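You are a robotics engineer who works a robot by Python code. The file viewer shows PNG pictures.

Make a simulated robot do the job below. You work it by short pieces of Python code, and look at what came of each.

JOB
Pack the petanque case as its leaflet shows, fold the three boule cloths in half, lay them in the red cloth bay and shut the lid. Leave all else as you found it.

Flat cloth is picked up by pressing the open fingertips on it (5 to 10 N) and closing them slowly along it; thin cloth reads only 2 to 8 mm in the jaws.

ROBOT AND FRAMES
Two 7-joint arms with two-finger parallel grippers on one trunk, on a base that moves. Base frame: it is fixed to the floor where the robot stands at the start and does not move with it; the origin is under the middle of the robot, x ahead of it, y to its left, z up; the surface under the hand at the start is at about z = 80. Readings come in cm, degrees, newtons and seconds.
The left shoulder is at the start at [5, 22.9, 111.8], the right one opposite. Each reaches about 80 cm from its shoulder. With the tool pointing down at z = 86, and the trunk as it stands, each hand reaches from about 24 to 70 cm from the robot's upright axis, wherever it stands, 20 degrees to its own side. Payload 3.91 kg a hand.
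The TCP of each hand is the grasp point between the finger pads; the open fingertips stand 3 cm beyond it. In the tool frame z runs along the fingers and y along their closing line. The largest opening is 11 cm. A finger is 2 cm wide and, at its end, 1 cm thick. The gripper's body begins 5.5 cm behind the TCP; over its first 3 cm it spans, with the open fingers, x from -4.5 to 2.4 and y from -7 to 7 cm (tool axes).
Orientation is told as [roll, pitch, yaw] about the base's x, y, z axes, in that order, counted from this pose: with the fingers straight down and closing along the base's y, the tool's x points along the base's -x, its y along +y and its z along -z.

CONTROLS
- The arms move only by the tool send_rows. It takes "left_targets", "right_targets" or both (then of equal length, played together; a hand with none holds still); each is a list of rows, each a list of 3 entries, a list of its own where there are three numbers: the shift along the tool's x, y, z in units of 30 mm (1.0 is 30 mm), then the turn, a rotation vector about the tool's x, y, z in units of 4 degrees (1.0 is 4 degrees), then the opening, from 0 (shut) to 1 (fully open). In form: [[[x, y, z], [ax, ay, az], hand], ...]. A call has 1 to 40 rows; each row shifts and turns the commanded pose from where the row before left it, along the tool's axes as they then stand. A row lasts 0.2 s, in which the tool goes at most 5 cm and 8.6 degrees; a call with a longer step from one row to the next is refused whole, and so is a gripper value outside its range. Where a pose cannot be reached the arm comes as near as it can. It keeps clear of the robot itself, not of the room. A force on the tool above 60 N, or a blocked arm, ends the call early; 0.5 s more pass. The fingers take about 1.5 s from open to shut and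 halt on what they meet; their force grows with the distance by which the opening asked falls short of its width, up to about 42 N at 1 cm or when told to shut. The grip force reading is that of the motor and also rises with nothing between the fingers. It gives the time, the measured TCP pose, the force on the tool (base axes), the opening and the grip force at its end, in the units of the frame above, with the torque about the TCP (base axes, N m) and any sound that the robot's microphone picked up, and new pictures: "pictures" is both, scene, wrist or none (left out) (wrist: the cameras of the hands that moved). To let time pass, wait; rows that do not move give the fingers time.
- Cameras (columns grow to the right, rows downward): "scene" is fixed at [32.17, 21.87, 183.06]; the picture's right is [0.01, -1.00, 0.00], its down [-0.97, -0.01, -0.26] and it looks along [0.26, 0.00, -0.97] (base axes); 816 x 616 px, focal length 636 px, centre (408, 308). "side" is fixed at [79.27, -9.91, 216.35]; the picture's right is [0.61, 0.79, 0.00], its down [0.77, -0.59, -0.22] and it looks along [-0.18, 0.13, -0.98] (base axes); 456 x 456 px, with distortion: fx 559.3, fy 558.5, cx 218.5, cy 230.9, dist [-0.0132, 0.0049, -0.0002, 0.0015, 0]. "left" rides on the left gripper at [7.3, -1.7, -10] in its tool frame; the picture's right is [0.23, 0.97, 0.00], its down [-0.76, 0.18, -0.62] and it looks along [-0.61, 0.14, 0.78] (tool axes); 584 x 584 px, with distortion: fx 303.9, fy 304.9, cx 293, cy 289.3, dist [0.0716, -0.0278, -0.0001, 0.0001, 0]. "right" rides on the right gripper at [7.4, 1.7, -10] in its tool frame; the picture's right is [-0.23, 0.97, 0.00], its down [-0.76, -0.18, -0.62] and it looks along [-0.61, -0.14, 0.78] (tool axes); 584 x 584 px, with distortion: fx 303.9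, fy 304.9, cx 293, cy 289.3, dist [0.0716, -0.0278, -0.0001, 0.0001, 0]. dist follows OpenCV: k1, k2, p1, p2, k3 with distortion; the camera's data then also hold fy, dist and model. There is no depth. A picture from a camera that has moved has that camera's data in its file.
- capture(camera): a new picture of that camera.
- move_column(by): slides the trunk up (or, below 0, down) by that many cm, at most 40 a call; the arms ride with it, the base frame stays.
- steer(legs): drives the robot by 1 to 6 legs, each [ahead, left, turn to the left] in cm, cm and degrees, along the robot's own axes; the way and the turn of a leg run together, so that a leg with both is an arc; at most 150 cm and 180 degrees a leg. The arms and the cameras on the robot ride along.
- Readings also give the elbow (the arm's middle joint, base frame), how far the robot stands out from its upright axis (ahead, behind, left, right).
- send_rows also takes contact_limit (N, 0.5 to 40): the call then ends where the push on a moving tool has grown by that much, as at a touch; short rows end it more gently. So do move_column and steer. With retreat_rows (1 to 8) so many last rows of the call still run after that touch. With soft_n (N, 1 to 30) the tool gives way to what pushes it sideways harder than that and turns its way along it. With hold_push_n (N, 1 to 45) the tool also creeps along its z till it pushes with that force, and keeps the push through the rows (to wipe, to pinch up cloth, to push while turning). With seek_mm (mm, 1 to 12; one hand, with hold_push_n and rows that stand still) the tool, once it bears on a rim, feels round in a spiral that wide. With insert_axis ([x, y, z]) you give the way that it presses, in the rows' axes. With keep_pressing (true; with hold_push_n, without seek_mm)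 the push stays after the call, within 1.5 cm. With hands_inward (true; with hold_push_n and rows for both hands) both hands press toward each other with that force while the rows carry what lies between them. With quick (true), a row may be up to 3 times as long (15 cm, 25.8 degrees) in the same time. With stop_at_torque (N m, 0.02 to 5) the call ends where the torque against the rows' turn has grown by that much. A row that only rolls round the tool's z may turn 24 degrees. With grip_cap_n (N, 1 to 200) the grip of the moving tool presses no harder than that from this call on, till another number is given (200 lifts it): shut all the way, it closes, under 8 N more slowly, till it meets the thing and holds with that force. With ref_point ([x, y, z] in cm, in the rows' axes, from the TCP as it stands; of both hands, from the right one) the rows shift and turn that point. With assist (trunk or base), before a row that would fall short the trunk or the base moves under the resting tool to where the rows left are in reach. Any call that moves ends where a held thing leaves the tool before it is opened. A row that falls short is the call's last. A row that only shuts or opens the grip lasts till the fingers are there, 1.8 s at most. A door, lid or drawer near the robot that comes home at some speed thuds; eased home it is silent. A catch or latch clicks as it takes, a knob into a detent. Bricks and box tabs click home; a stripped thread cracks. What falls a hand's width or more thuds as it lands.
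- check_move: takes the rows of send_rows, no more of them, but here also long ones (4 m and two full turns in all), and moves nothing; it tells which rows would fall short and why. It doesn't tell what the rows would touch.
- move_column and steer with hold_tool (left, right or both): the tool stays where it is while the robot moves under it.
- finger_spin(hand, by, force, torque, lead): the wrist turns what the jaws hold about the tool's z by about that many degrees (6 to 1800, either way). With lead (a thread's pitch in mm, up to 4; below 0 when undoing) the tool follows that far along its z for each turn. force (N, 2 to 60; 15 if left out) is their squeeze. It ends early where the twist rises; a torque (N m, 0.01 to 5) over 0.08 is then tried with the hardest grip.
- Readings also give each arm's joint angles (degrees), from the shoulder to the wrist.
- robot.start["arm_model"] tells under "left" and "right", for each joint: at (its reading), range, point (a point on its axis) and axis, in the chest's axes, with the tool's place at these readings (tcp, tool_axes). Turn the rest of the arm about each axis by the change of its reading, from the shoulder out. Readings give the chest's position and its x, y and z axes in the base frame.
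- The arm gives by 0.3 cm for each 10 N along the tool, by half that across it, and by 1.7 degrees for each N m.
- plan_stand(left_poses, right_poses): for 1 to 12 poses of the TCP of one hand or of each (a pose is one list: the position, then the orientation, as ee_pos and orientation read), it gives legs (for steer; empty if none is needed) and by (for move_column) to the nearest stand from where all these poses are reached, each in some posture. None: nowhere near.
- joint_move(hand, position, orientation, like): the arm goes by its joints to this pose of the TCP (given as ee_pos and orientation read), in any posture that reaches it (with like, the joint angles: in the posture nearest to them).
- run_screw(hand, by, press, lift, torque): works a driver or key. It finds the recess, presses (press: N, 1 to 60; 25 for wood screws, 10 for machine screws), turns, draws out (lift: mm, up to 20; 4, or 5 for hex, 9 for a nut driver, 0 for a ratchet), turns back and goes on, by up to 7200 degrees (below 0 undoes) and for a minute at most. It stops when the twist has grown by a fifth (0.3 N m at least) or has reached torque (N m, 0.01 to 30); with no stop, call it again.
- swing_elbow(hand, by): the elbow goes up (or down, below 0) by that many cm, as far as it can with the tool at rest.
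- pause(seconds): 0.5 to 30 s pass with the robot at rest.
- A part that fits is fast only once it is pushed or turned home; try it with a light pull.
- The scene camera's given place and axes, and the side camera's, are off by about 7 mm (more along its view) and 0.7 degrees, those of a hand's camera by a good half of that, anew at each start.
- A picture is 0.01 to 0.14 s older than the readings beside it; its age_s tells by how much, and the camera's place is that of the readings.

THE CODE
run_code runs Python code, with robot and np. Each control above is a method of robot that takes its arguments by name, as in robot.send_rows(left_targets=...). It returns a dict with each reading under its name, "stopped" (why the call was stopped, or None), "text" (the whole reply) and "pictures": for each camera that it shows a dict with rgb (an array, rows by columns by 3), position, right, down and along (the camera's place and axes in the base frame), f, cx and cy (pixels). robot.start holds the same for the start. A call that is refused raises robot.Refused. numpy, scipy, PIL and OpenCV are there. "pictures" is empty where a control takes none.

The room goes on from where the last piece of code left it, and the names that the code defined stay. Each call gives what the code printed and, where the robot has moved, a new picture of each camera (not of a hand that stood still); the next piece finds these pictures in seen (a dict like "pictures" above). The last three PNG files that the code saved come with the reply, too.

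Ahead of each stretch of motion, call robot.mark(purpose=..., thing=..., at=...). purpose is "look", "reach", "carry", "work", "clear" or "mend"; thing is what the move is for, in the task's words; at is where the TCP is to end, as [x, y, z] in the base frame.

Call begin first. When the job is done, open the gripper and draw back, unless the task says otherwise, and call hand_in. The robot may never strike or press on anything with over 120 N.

Request:
begin()

```text
The code runs in /workdir/runs/start0.
time_s: 0.0
left_ee_pos: [50.8, 26.97, 107.59]
left_orientation: [0.1, -0.2, -0.3]
left_ft_force: [0.0, 0.0, 0.0]
left_torque: [0.0, 0.0, 0.0]
left_gripper_width: 11.0
left_grasp_force: 0.2
left_joint angles: [108.6, 45.7, -91.1, 83.3, -78.5, 103.5, -141.4]
left_elbow: [26.91, 43.73, 119.18]
right_ee_pos: [45.91, -9.94, 103.93]
right_orientation: [0.0, 0.2, -0.2]
right_ft_force: [0.0, 0.0, 0.0]
right_torque: [0.0, 0.0, 0.0]
right_gripper_width: 11.0
right_grasp_force: 0.0
right_joint angles: [104.9, 29.3, -89.6, 94.4, -76.2, 96.7, -113.8]
right_elbow: [32.08, -36.31, 119.01]
trunk travel left (down, up): [-33.8, 16.5]
robot x, y, heading: [0.24, 0.09, -0.0]
stands out: [56.0, 30.0, 50.0, 42.0]
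chest position: [-0.01, 0.01, 111.85]
chest axes: [[1.0, 0.0, 0.0], [0.0, 1.0, 0.0], [0.0, 0.0, 1.0]]
at 0 s; pictures: scene, right, left, side
```

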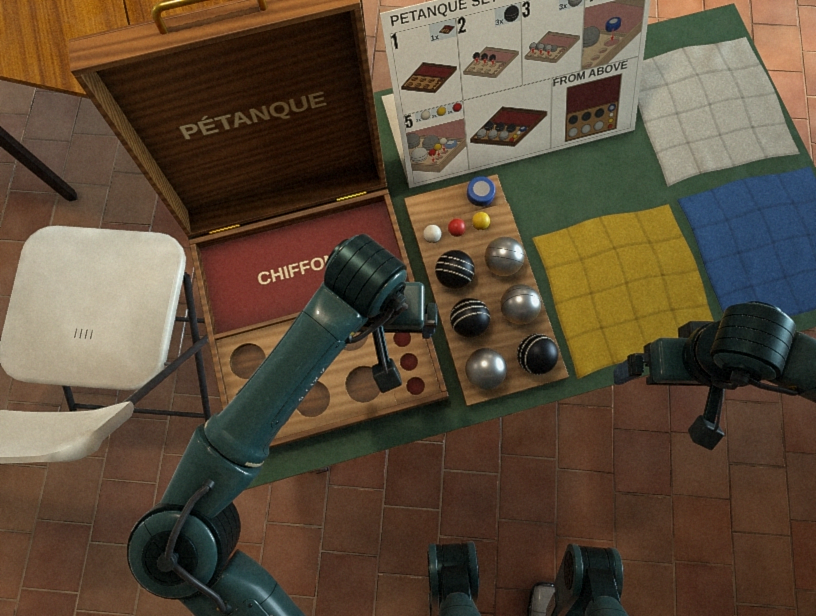

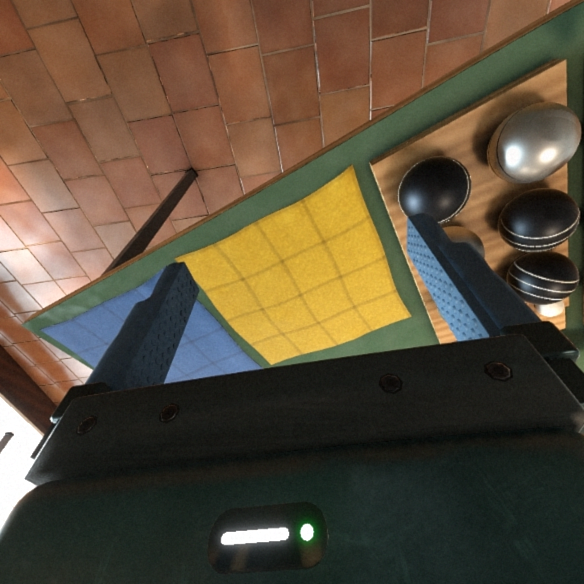

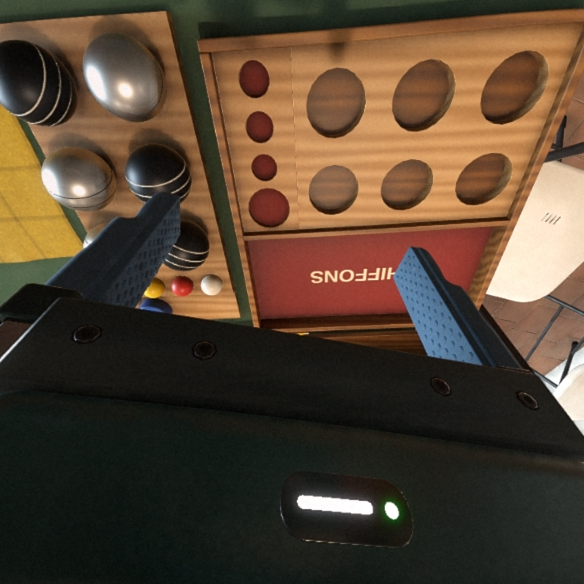

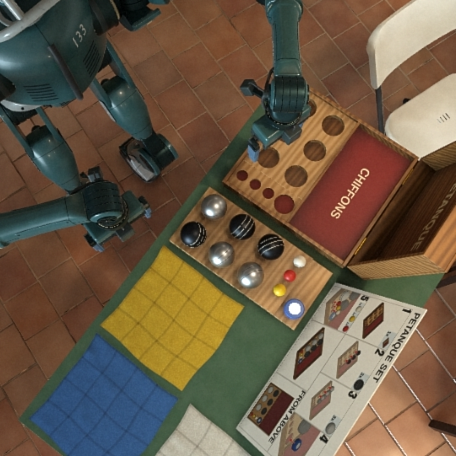

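```python
from PIL import Image
import cv2, json
S=robot.start
print(S.keys())
for k,v in S['pictures'].items():
    print(k,{a:(b if a!='rgb' else b.shape) for a,b in v.items()})
print(S['arm_model'])
def crop(img,box,scale,name):
    im=Image.fromarray(img).crop(box)
    im=im.resize((int(im.width*scale),int(im.height*scale)),Image.LANCZOS); im.save(name)
crop(S['pictures']['scene']['rgb'],(370,0,660,200),5,'leaf.png')
im=Image.fromarray(S['pictures']['side']['rgb']).crop((220,260,440,456)).resize((1320,1176),Image.LANCZOS).rotate(120,expand=True,resample=Image.BICUBIC); im.save('leaf2.png')
print(S['text'])
```

```text
dict_keys(['stopped', 'text', 'time_s', 'left_ee_pos', 'left_orientation', 'left_ft_force', 'left_torque', 'left_gripper_width', 'left_grasp_force', 'left_joint angles', 'left_elbow', 'right_ee_pos', 'right_orientation', 'right_ft_force', 'right_torque', 'right_gripper_width', 'right_grasp_force', 'right_joint angles', 'right_elbow', 'trunk travel left (down, up)', 'robot x, y, heading', 'stands out', 'chest position', 'chest axes', 'pictures', 'arm_model'])
scene {'position': array([ 32.17,  21.87, 183.06]), 'right': array([ 0.0138, -0.9999,  0.    ]), 'down': array([-0.9653, -0.0134, -0.2608]), 'along': array([ 0.2607,  0.0036, -0.9654]), 'f': 635.5, 'cx': 408.0, 'cy': 308.0, 'age_s': 0.118, 'rgb': (616, 816, 3)}
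right {'position': array([ 38.55,  -8.12, 113.96]), 'right': array([ 0.2311,  0.9729, -0.0024]), 'down': array([ 0.7638, -0.1798,  0.6199]), 'along': array([ 0.6027, -0.1451, -0.7846]), 'f': 303.9, 'cx': 293.0, 'cy': 289.3, 'fy': 304.9, 'dist': array([ 0.0716, -0.0278, -0.0001,  0.0001,  0.    ]), 'model': 'radial', 'age_s': 0.033, 'rgb': (584, 584, 3)}
left {'position': array([ 43.46,  25.3 , 117.62]), 'right': array([-2.208e-01,  9.753e-01,  5.000e-04]), 'down': array([0.7612, 0.1721, 0.6252]), 'along': array([ 0.6097,  0.1384, -0.7804]), 'f': 303.9, 'cx': 293.0, 'cy': 289.3, 'fy': 304.9, 'dist': array([ 0.0716, -0.0278, -0.0001,  0.0001,  0.    ]), 'model': 'radial', 'age_s': 0.023, 'rgb': (584, 584, 3)}
side {'position': array([ 79.27,  -9.91, 216.35]), 'right': array([0.6076, 0.7942, 0.    ]), 'down': array([ 0.7745, -0.5925, -0.2217]), 'along': array([-0.1761,  0.1347, -0.9751]), 'f': 559.3, 'cx': 218.5, 'cy': 230.9, 'fy': 558.5, 'dist': array([-0.0132,  0.0049, -0.0002,  0.0015,  0.    ]), 'model': 'radial', 'age_s': 0.089, 'rgb': (456, 456, 3)}
{'left': {'at': [108.59, 45.65, -91.09, 83.31, -78.51, 103.51, -141.44], 'range': [[-66.0, 170.0], [-23.0, 147.0], [-147.0, 147.0], [2.0, 144.0], [-164.0, 164.0], [-115.0, 115.0], [-172.0, 172.0]], 'point': [[5.0, 16.46, 0.0], [5.0, 22.9, 0.0], [11.16, 29.55, 2.07], [26.91, 43.67, 7.33], [35.32, 39.39, 9.97], [50.75, 26.93, 14.75], [50.77, 26.94, 9.25]], 'axis': [[0.0, -1.0, 0.0], [-0.3187, 0.0, 0.9478], [-0.6625, -0.7151, -0.2228], [0.3058, 0.0133, -0.952], [-0.7562, 0.6109, -0.2344], [0.6278, 0.7784, 0.0032], [-0.0027, -0.0019, 1.0]], 'slides': [False, False, False, False, False, False, False], 'tcp': [50.8, 26.97, -4.25], 'tool_axes': [[-1.0, 0.0057, -0.0027], [0.0057, 1.0, 0.002], [0.0027, 0.0019, -1.0]]}, 'right': {'at':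 [104.88, 29.26, -89.64, 94.41, -76.19, 96.66, -113.84], 'range': [[-66.0, 170.0], [-23.0, 147.0], [-147.0, 147.0], [2.0, 144.0], [-164.0, 164.0], [-115.0, 115.0], [-172.0, 172.0]], 'point': [[5.0, -16.46, 0.0], [5.0, -22.9, 0.0], [12.84, -27.45, 2.08], [32.08, -36.31, 7.21], [37.72, -28.44, 8.77], [45.97, -9.93, 11.09], [45.95, -9.93, 5.59]], 'axis': [[0.0, -1.0, 0.0], [0.2568, 0.0, -0.9665], [0.8432, -0.4888, 0.224], [-0.2597, -0.0055, 0.9657], [0.4046, 0.9074, 0.114], [-0.9135, 0.4068, 0.0038], [-0.0044, -0.0003, -1.0]], 'slides': [False, False, False, False, False, False, False], 'tcp': [45.89, -9.93, -7.91], 'tool_axes': [[-1.0, 0.0028, 0.0044], [0.0028, 1.0, -0.0004], [-0.0044, -0.0003, -1.0]]}}
time_s: 0.0
left_ee_pos: [50.8, 26.97, 107.59]
left_orientation: [0.1, -0.2, -0.3]
left_ft_force: [0.0, 0.0, 0.0]
left_torque: [0.0, 0.0, 0.0]
left_gripper_width: 11.0
left_grasp_force: 0.2
left_joint angles: [108.6, 45.7, -91.1, 83.3, -78.5, 103.5, -141.4]
left_elbow: [26.91, 43.73, 119.18]
right_ee_pos: [45.91, -9.94, 103.93]
right_orientation: [0.0, 0.2, -0.2]
right_ft_force: [0.0, 0.0, 0.0]
right_torque: [0.0, 0.0, 0.0]
right_gripper_width: 11.0
right_grasp_force: 0.0
right_joint angles: [104.9, 29.3, -89.6, 94.4, -76.2, 96.7, -113.8]
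right_elbow: [32.08, -36.31, 119.01]
trunk travel left (down, up): [-33.8, 16.5]
robot x, y, heading: [0.24, 0.09, -0.0]
stands out: [56.0, 30.0, 50.0, 42.0]
chest position: [-0.01, 0.01, 111.85]
chest axes: [[1.0, 0.0, 0.0], [0.0, 1.0, 0.0], [0.0, 0.0, 1.0]]
at 0 s; pictures: leaf.png, leaf2.png
```

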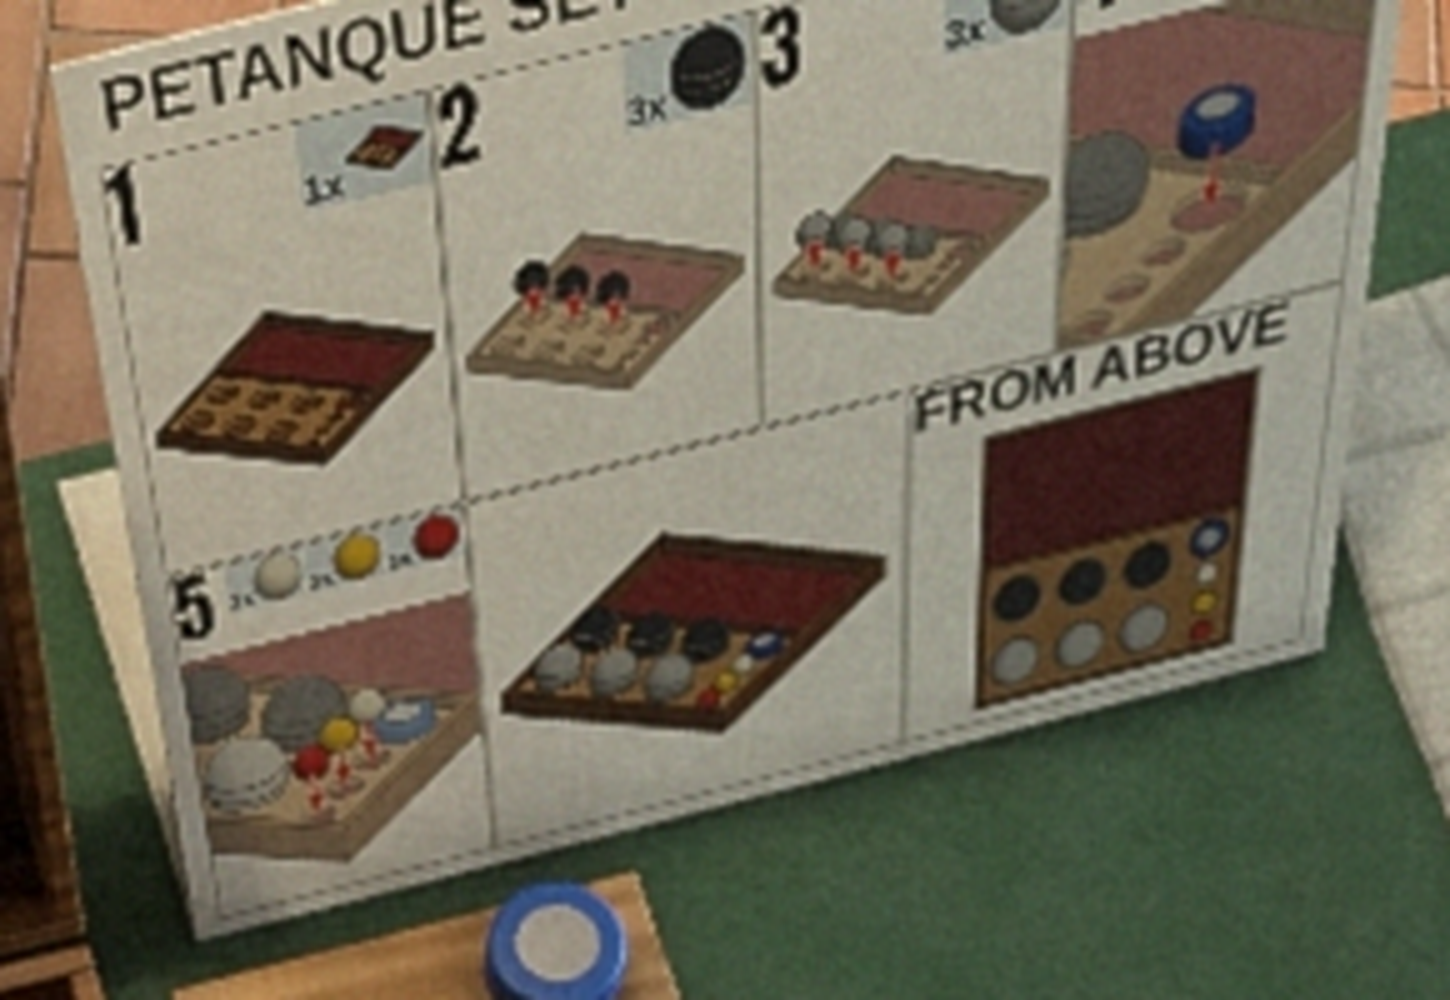

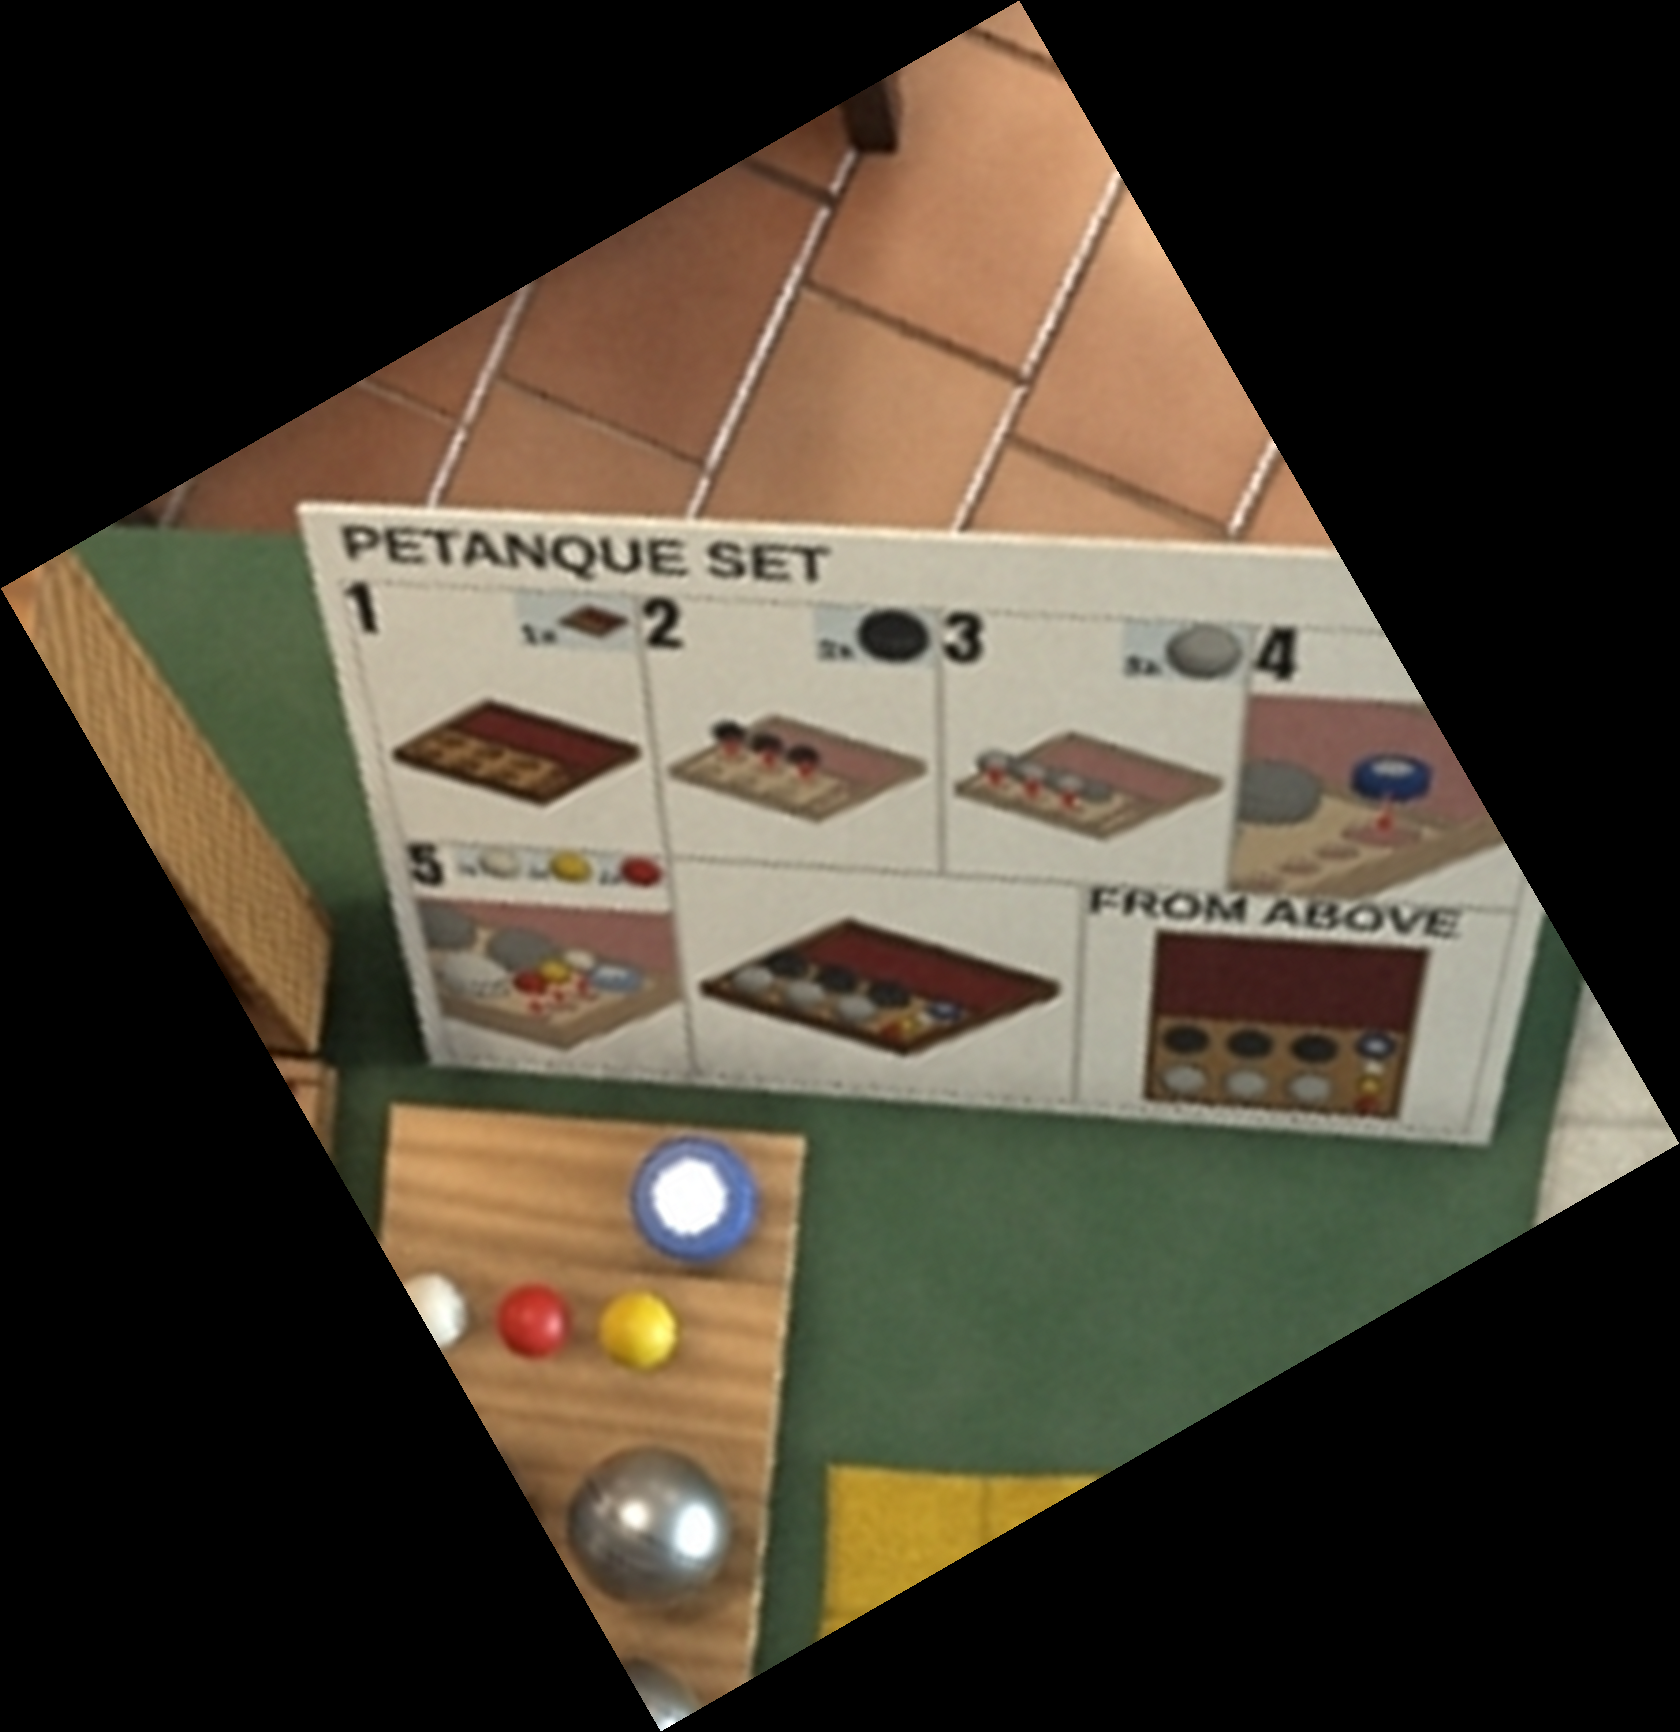

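```python
def avg(cam,n=6):
    ps=[robot.capture(camera=cam)['pictures'][cam] for i in range(n)]
    p=dict(ps[-1]); p['rgb']=np.mean([q['rgb'].astype(float) for q in ps],0).round().astype(np.uint8)
    return p
P0={c:avg(c) for c in ['scene','side','left','right']}
def gcrop(img,box,scale,name,step=20,gamma=1.0):
    from PIL import ImageDraw
    a=(255*(img/255.)**gamma).astype(np.uint8)
    im=Image.fromarray(a).crop(box)
    im=im.resize((int(im.width*scale),int(im.height*scale)),Image.BICUBIC)
    d=ImageDraw.Draw(im)
    if step:
        for x in range((box[0]//step+1)*step,box[2],step):
            X=(x-box[0]+0.5)*scale; d.line([(X,0),(X,8)],fill=(0,255,255)); d.text((X+2,8),str(x),fill=(0,255,255))
            for y in range((box[1]//step+1)*step,box[3],step):
                Y=(y-box[1]+0.5)*scale; d.line([(X-2,Y),(X+2,Y)],fill=(0,255,255)); d.line([(X,Y-2),(X,Y+2)],fill=(0,255,255))
        for y in range((box[1]//step+1)*step,box[3],step):
            Y=(y-box[1]+0.5)*scale; d.line([(0,Y),(8,Y)],fill=(0,255,255)); d.text((10,Y-5),str(y),fill=(0,255,255))
    if name: im.save(name)
    return im
gcrop(P0['scene']['rgb'],(380,160,600,420),5,'a.png',gamma=0.8)
gcrop(P0['side']['rgb'],(150,80,430,340),5,'b.png',gamma=0.8)
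gcrop(P0['left']['rgb'],(0,0,584,350),2.5,'c.png',gamma=0.8)
```

```text
at 0 s; pictures: a.png, b.png, c.png
```

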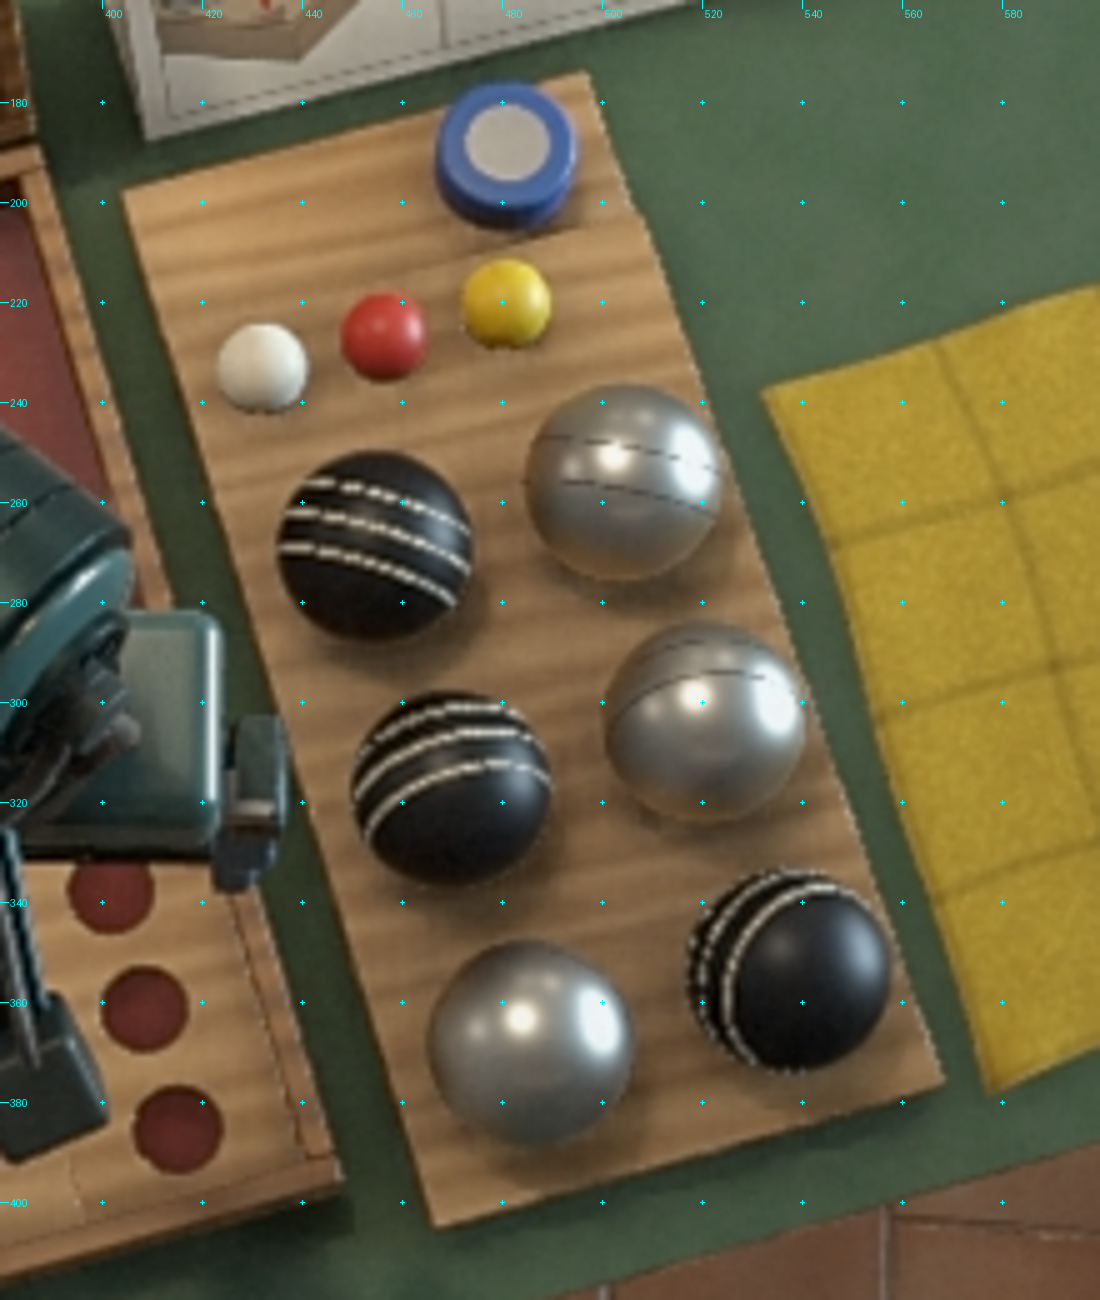

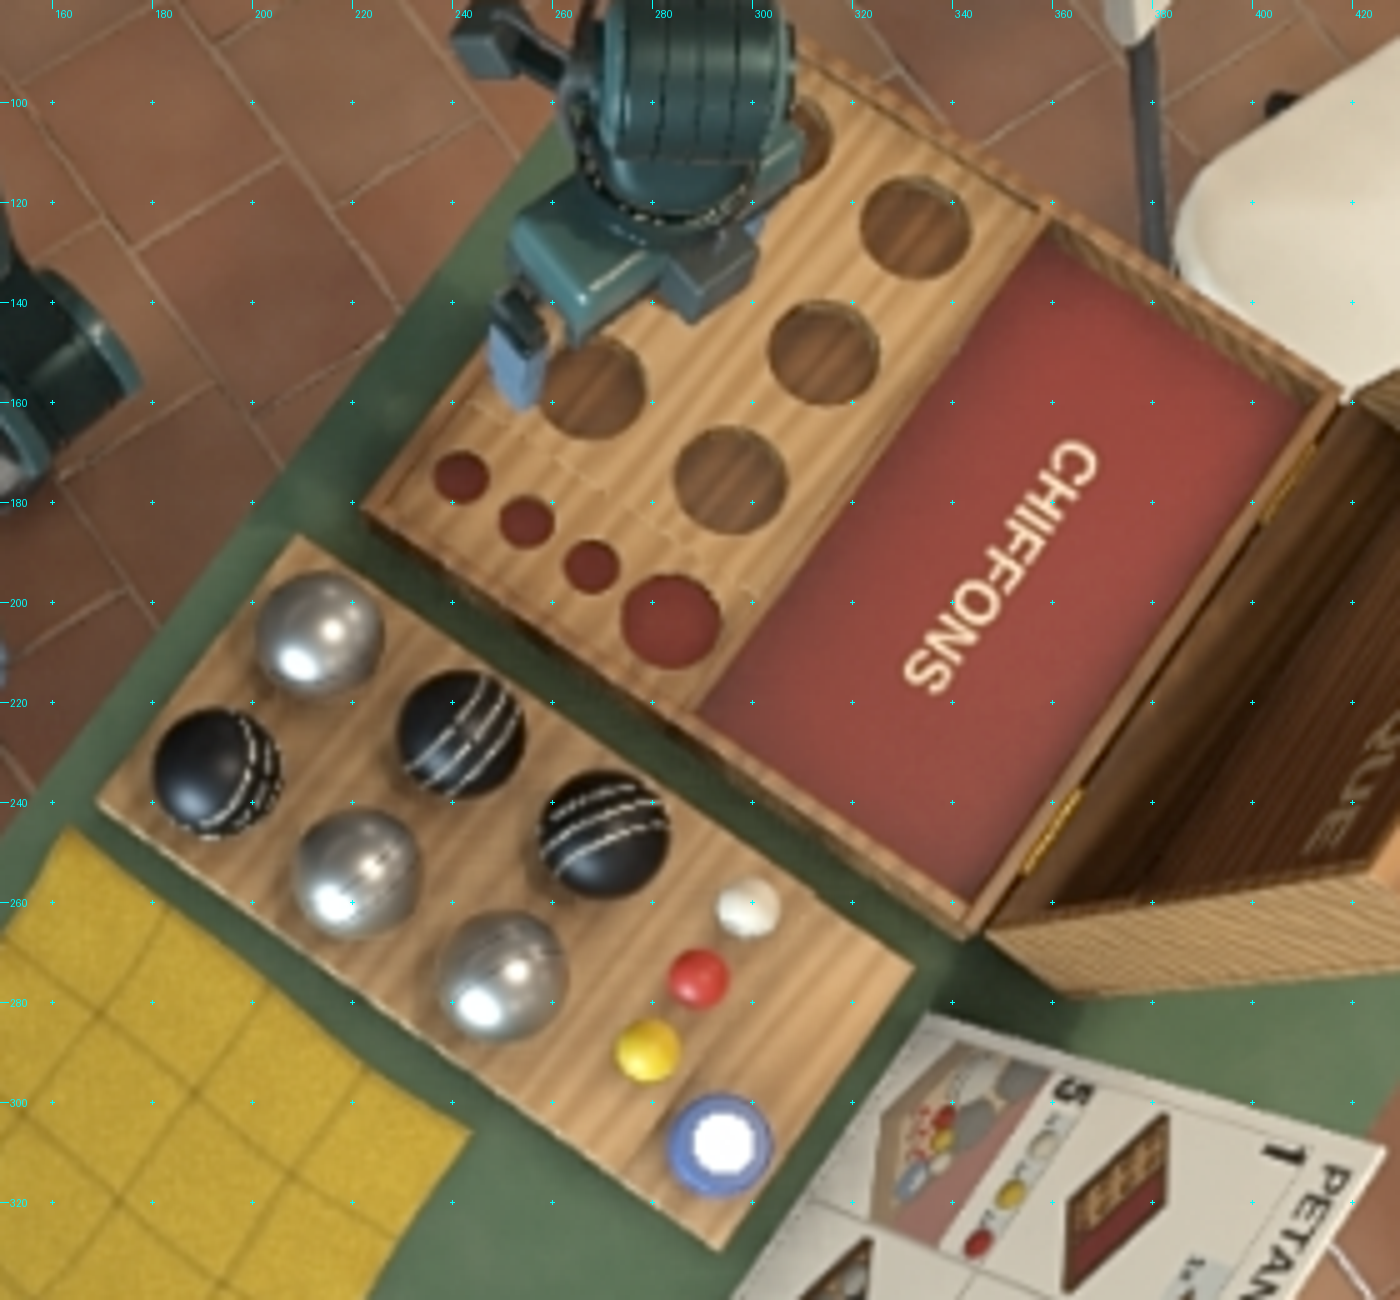

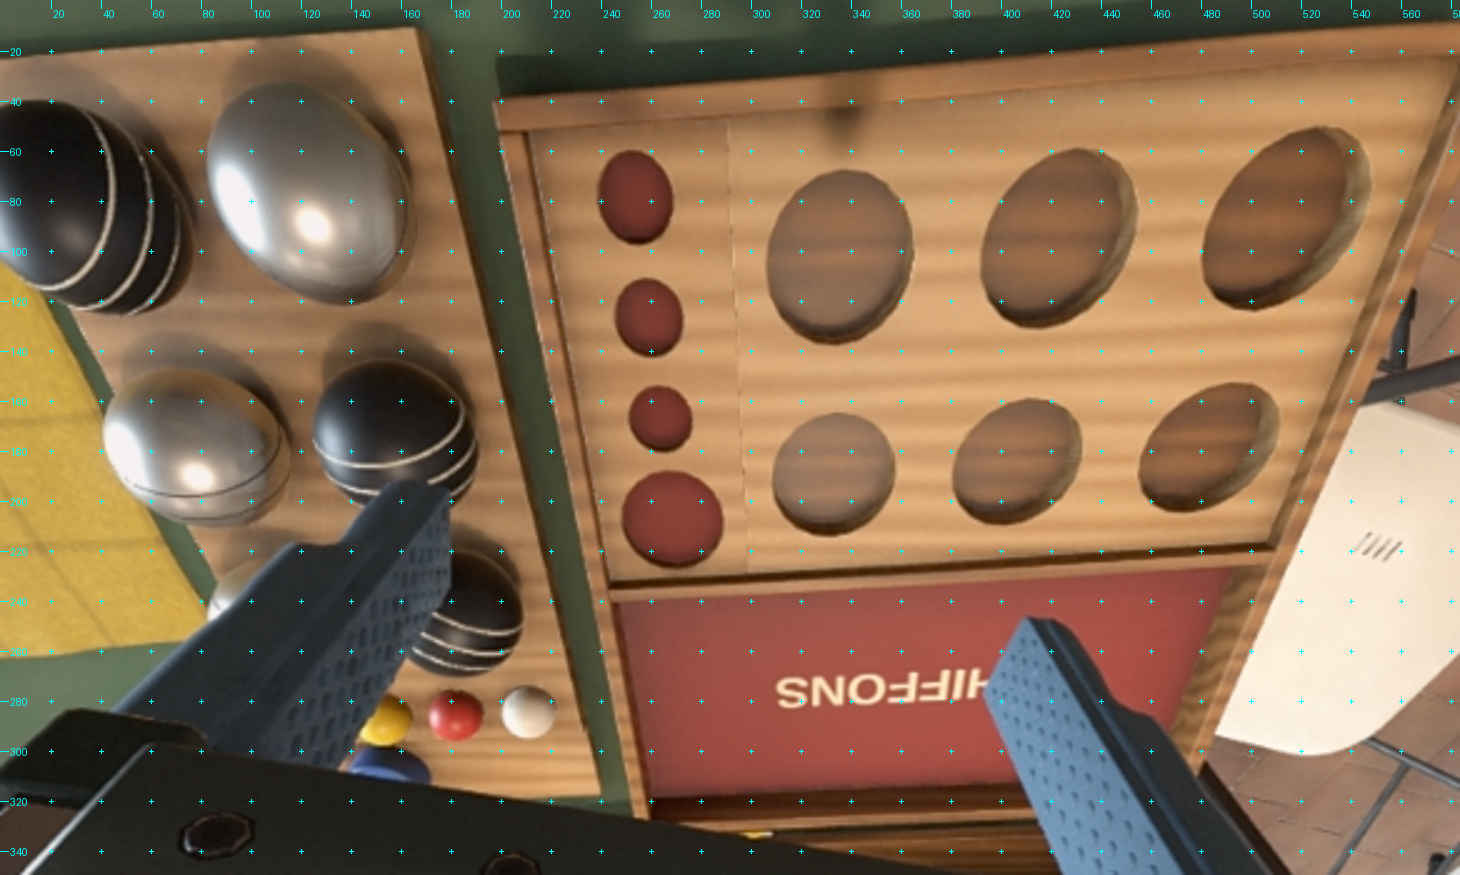

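```python
gcrop(P0['scene']['rgb'],(50,0,460,470),3.2,'a.png',gamma=0.7)
gcrop(P0['scene']['rgb'],(520,0,816,400),4,'b.png',gamma=0.8)
gcrop(P0['side']['rgb'],(0,130,456,456),3.5,'c.png',gamma=0.8)
```

```text
at 0 s; pictures: a.png, b.png, c.png
```

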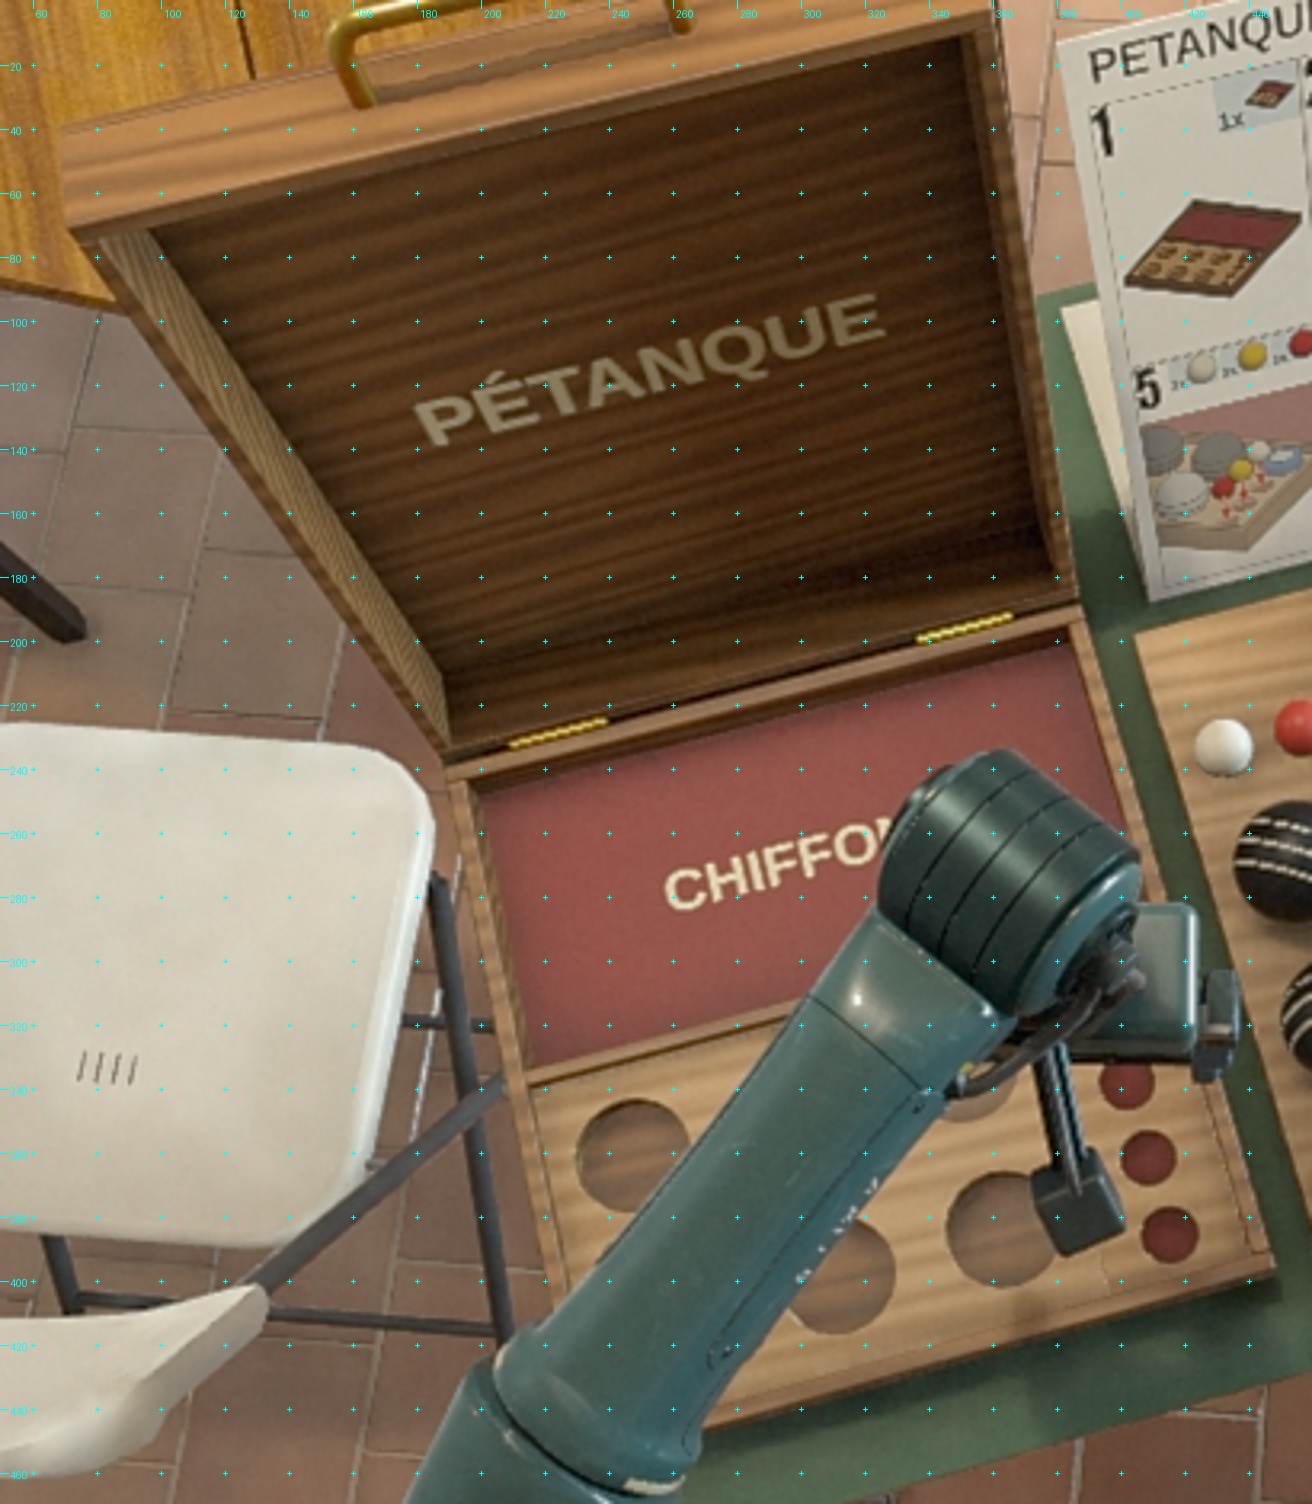

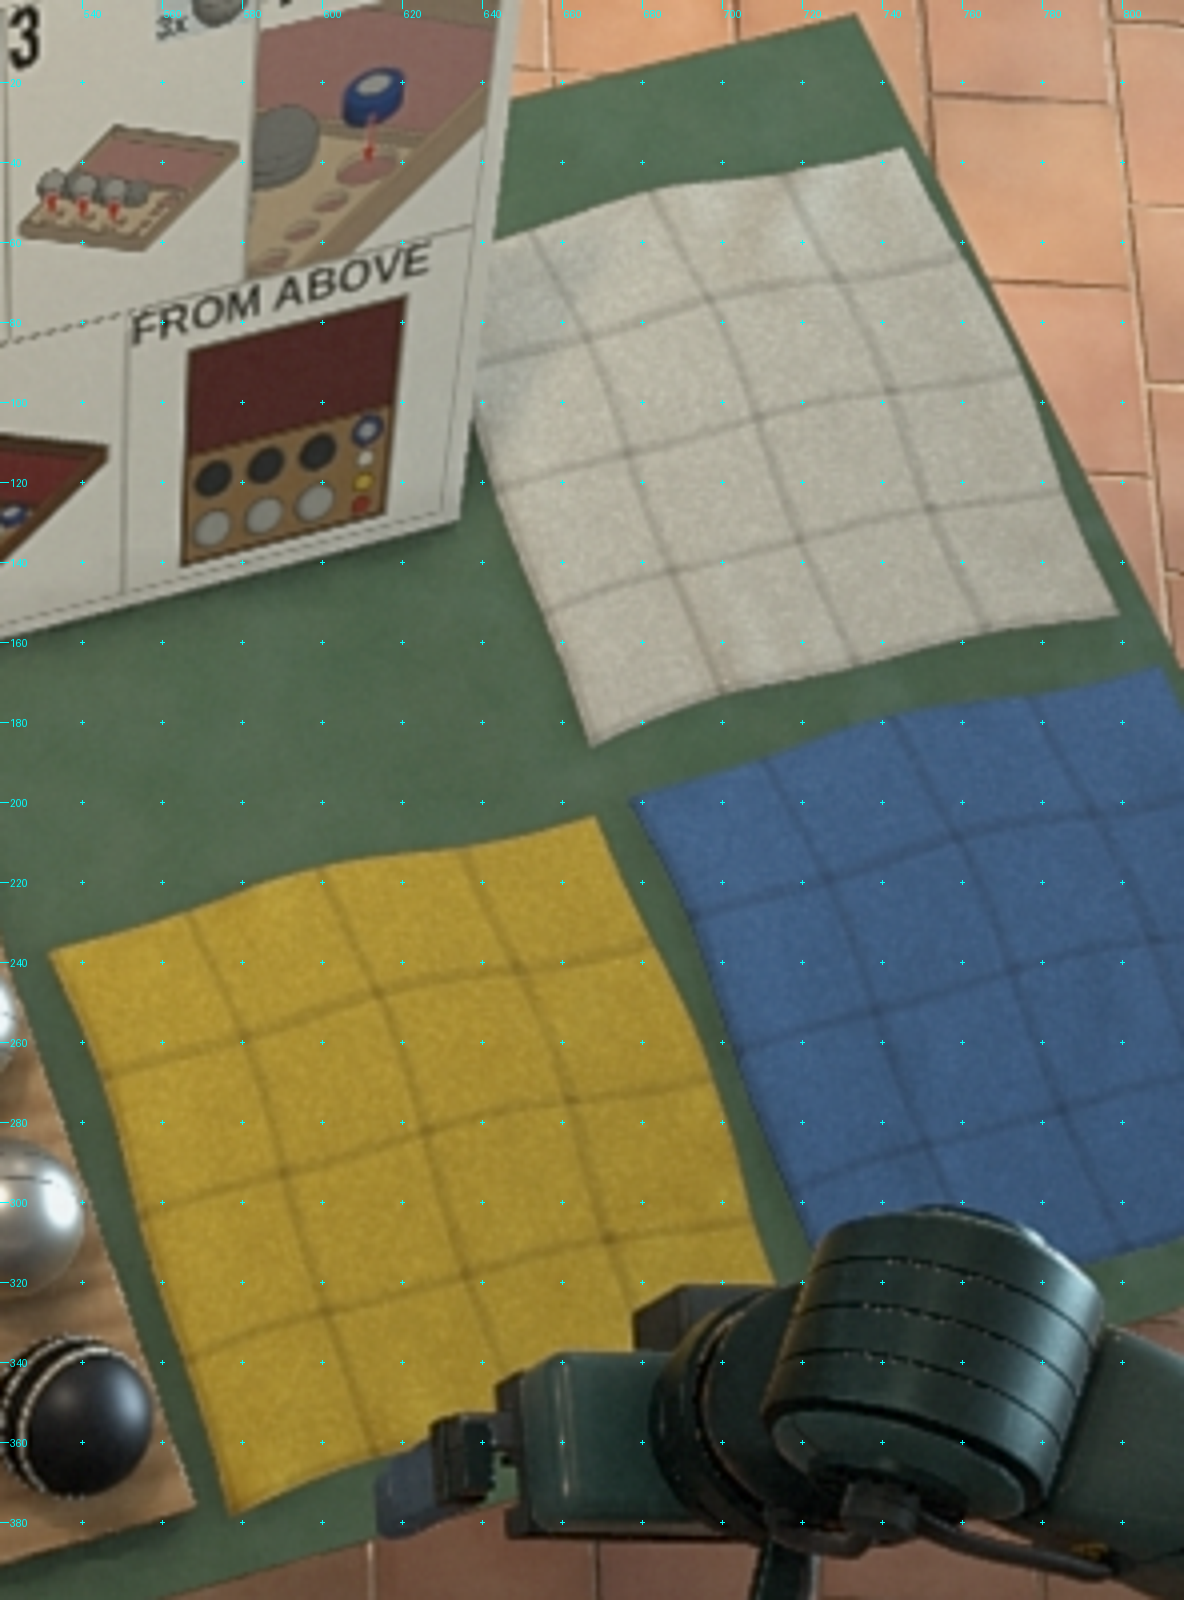

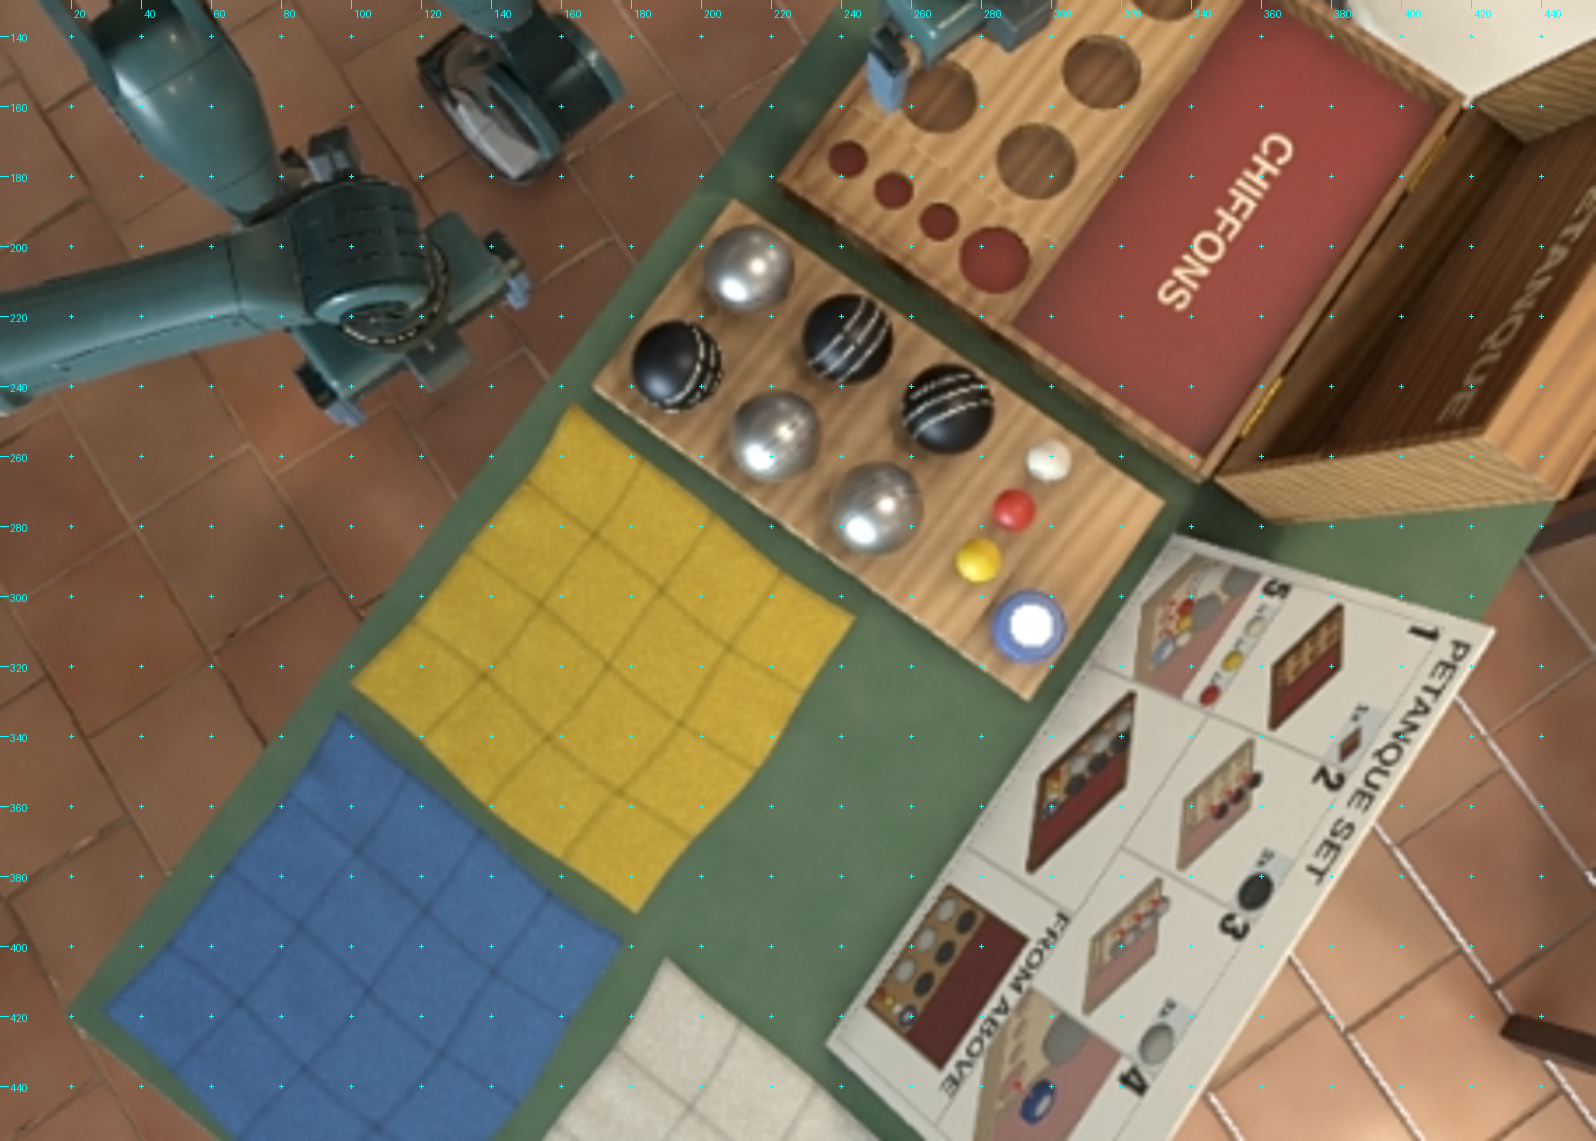

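```python
gcrop(P0['right']['rgb'],(0,0,584,400),2.6,'a.png',gamma=0.8)
gcrop(P0['scene']['rgb'],(385,0,655,195),6,'b.png',gamma=0.8,step=0)
```

```text
at 0 s; pictures: a.png, b.png
```

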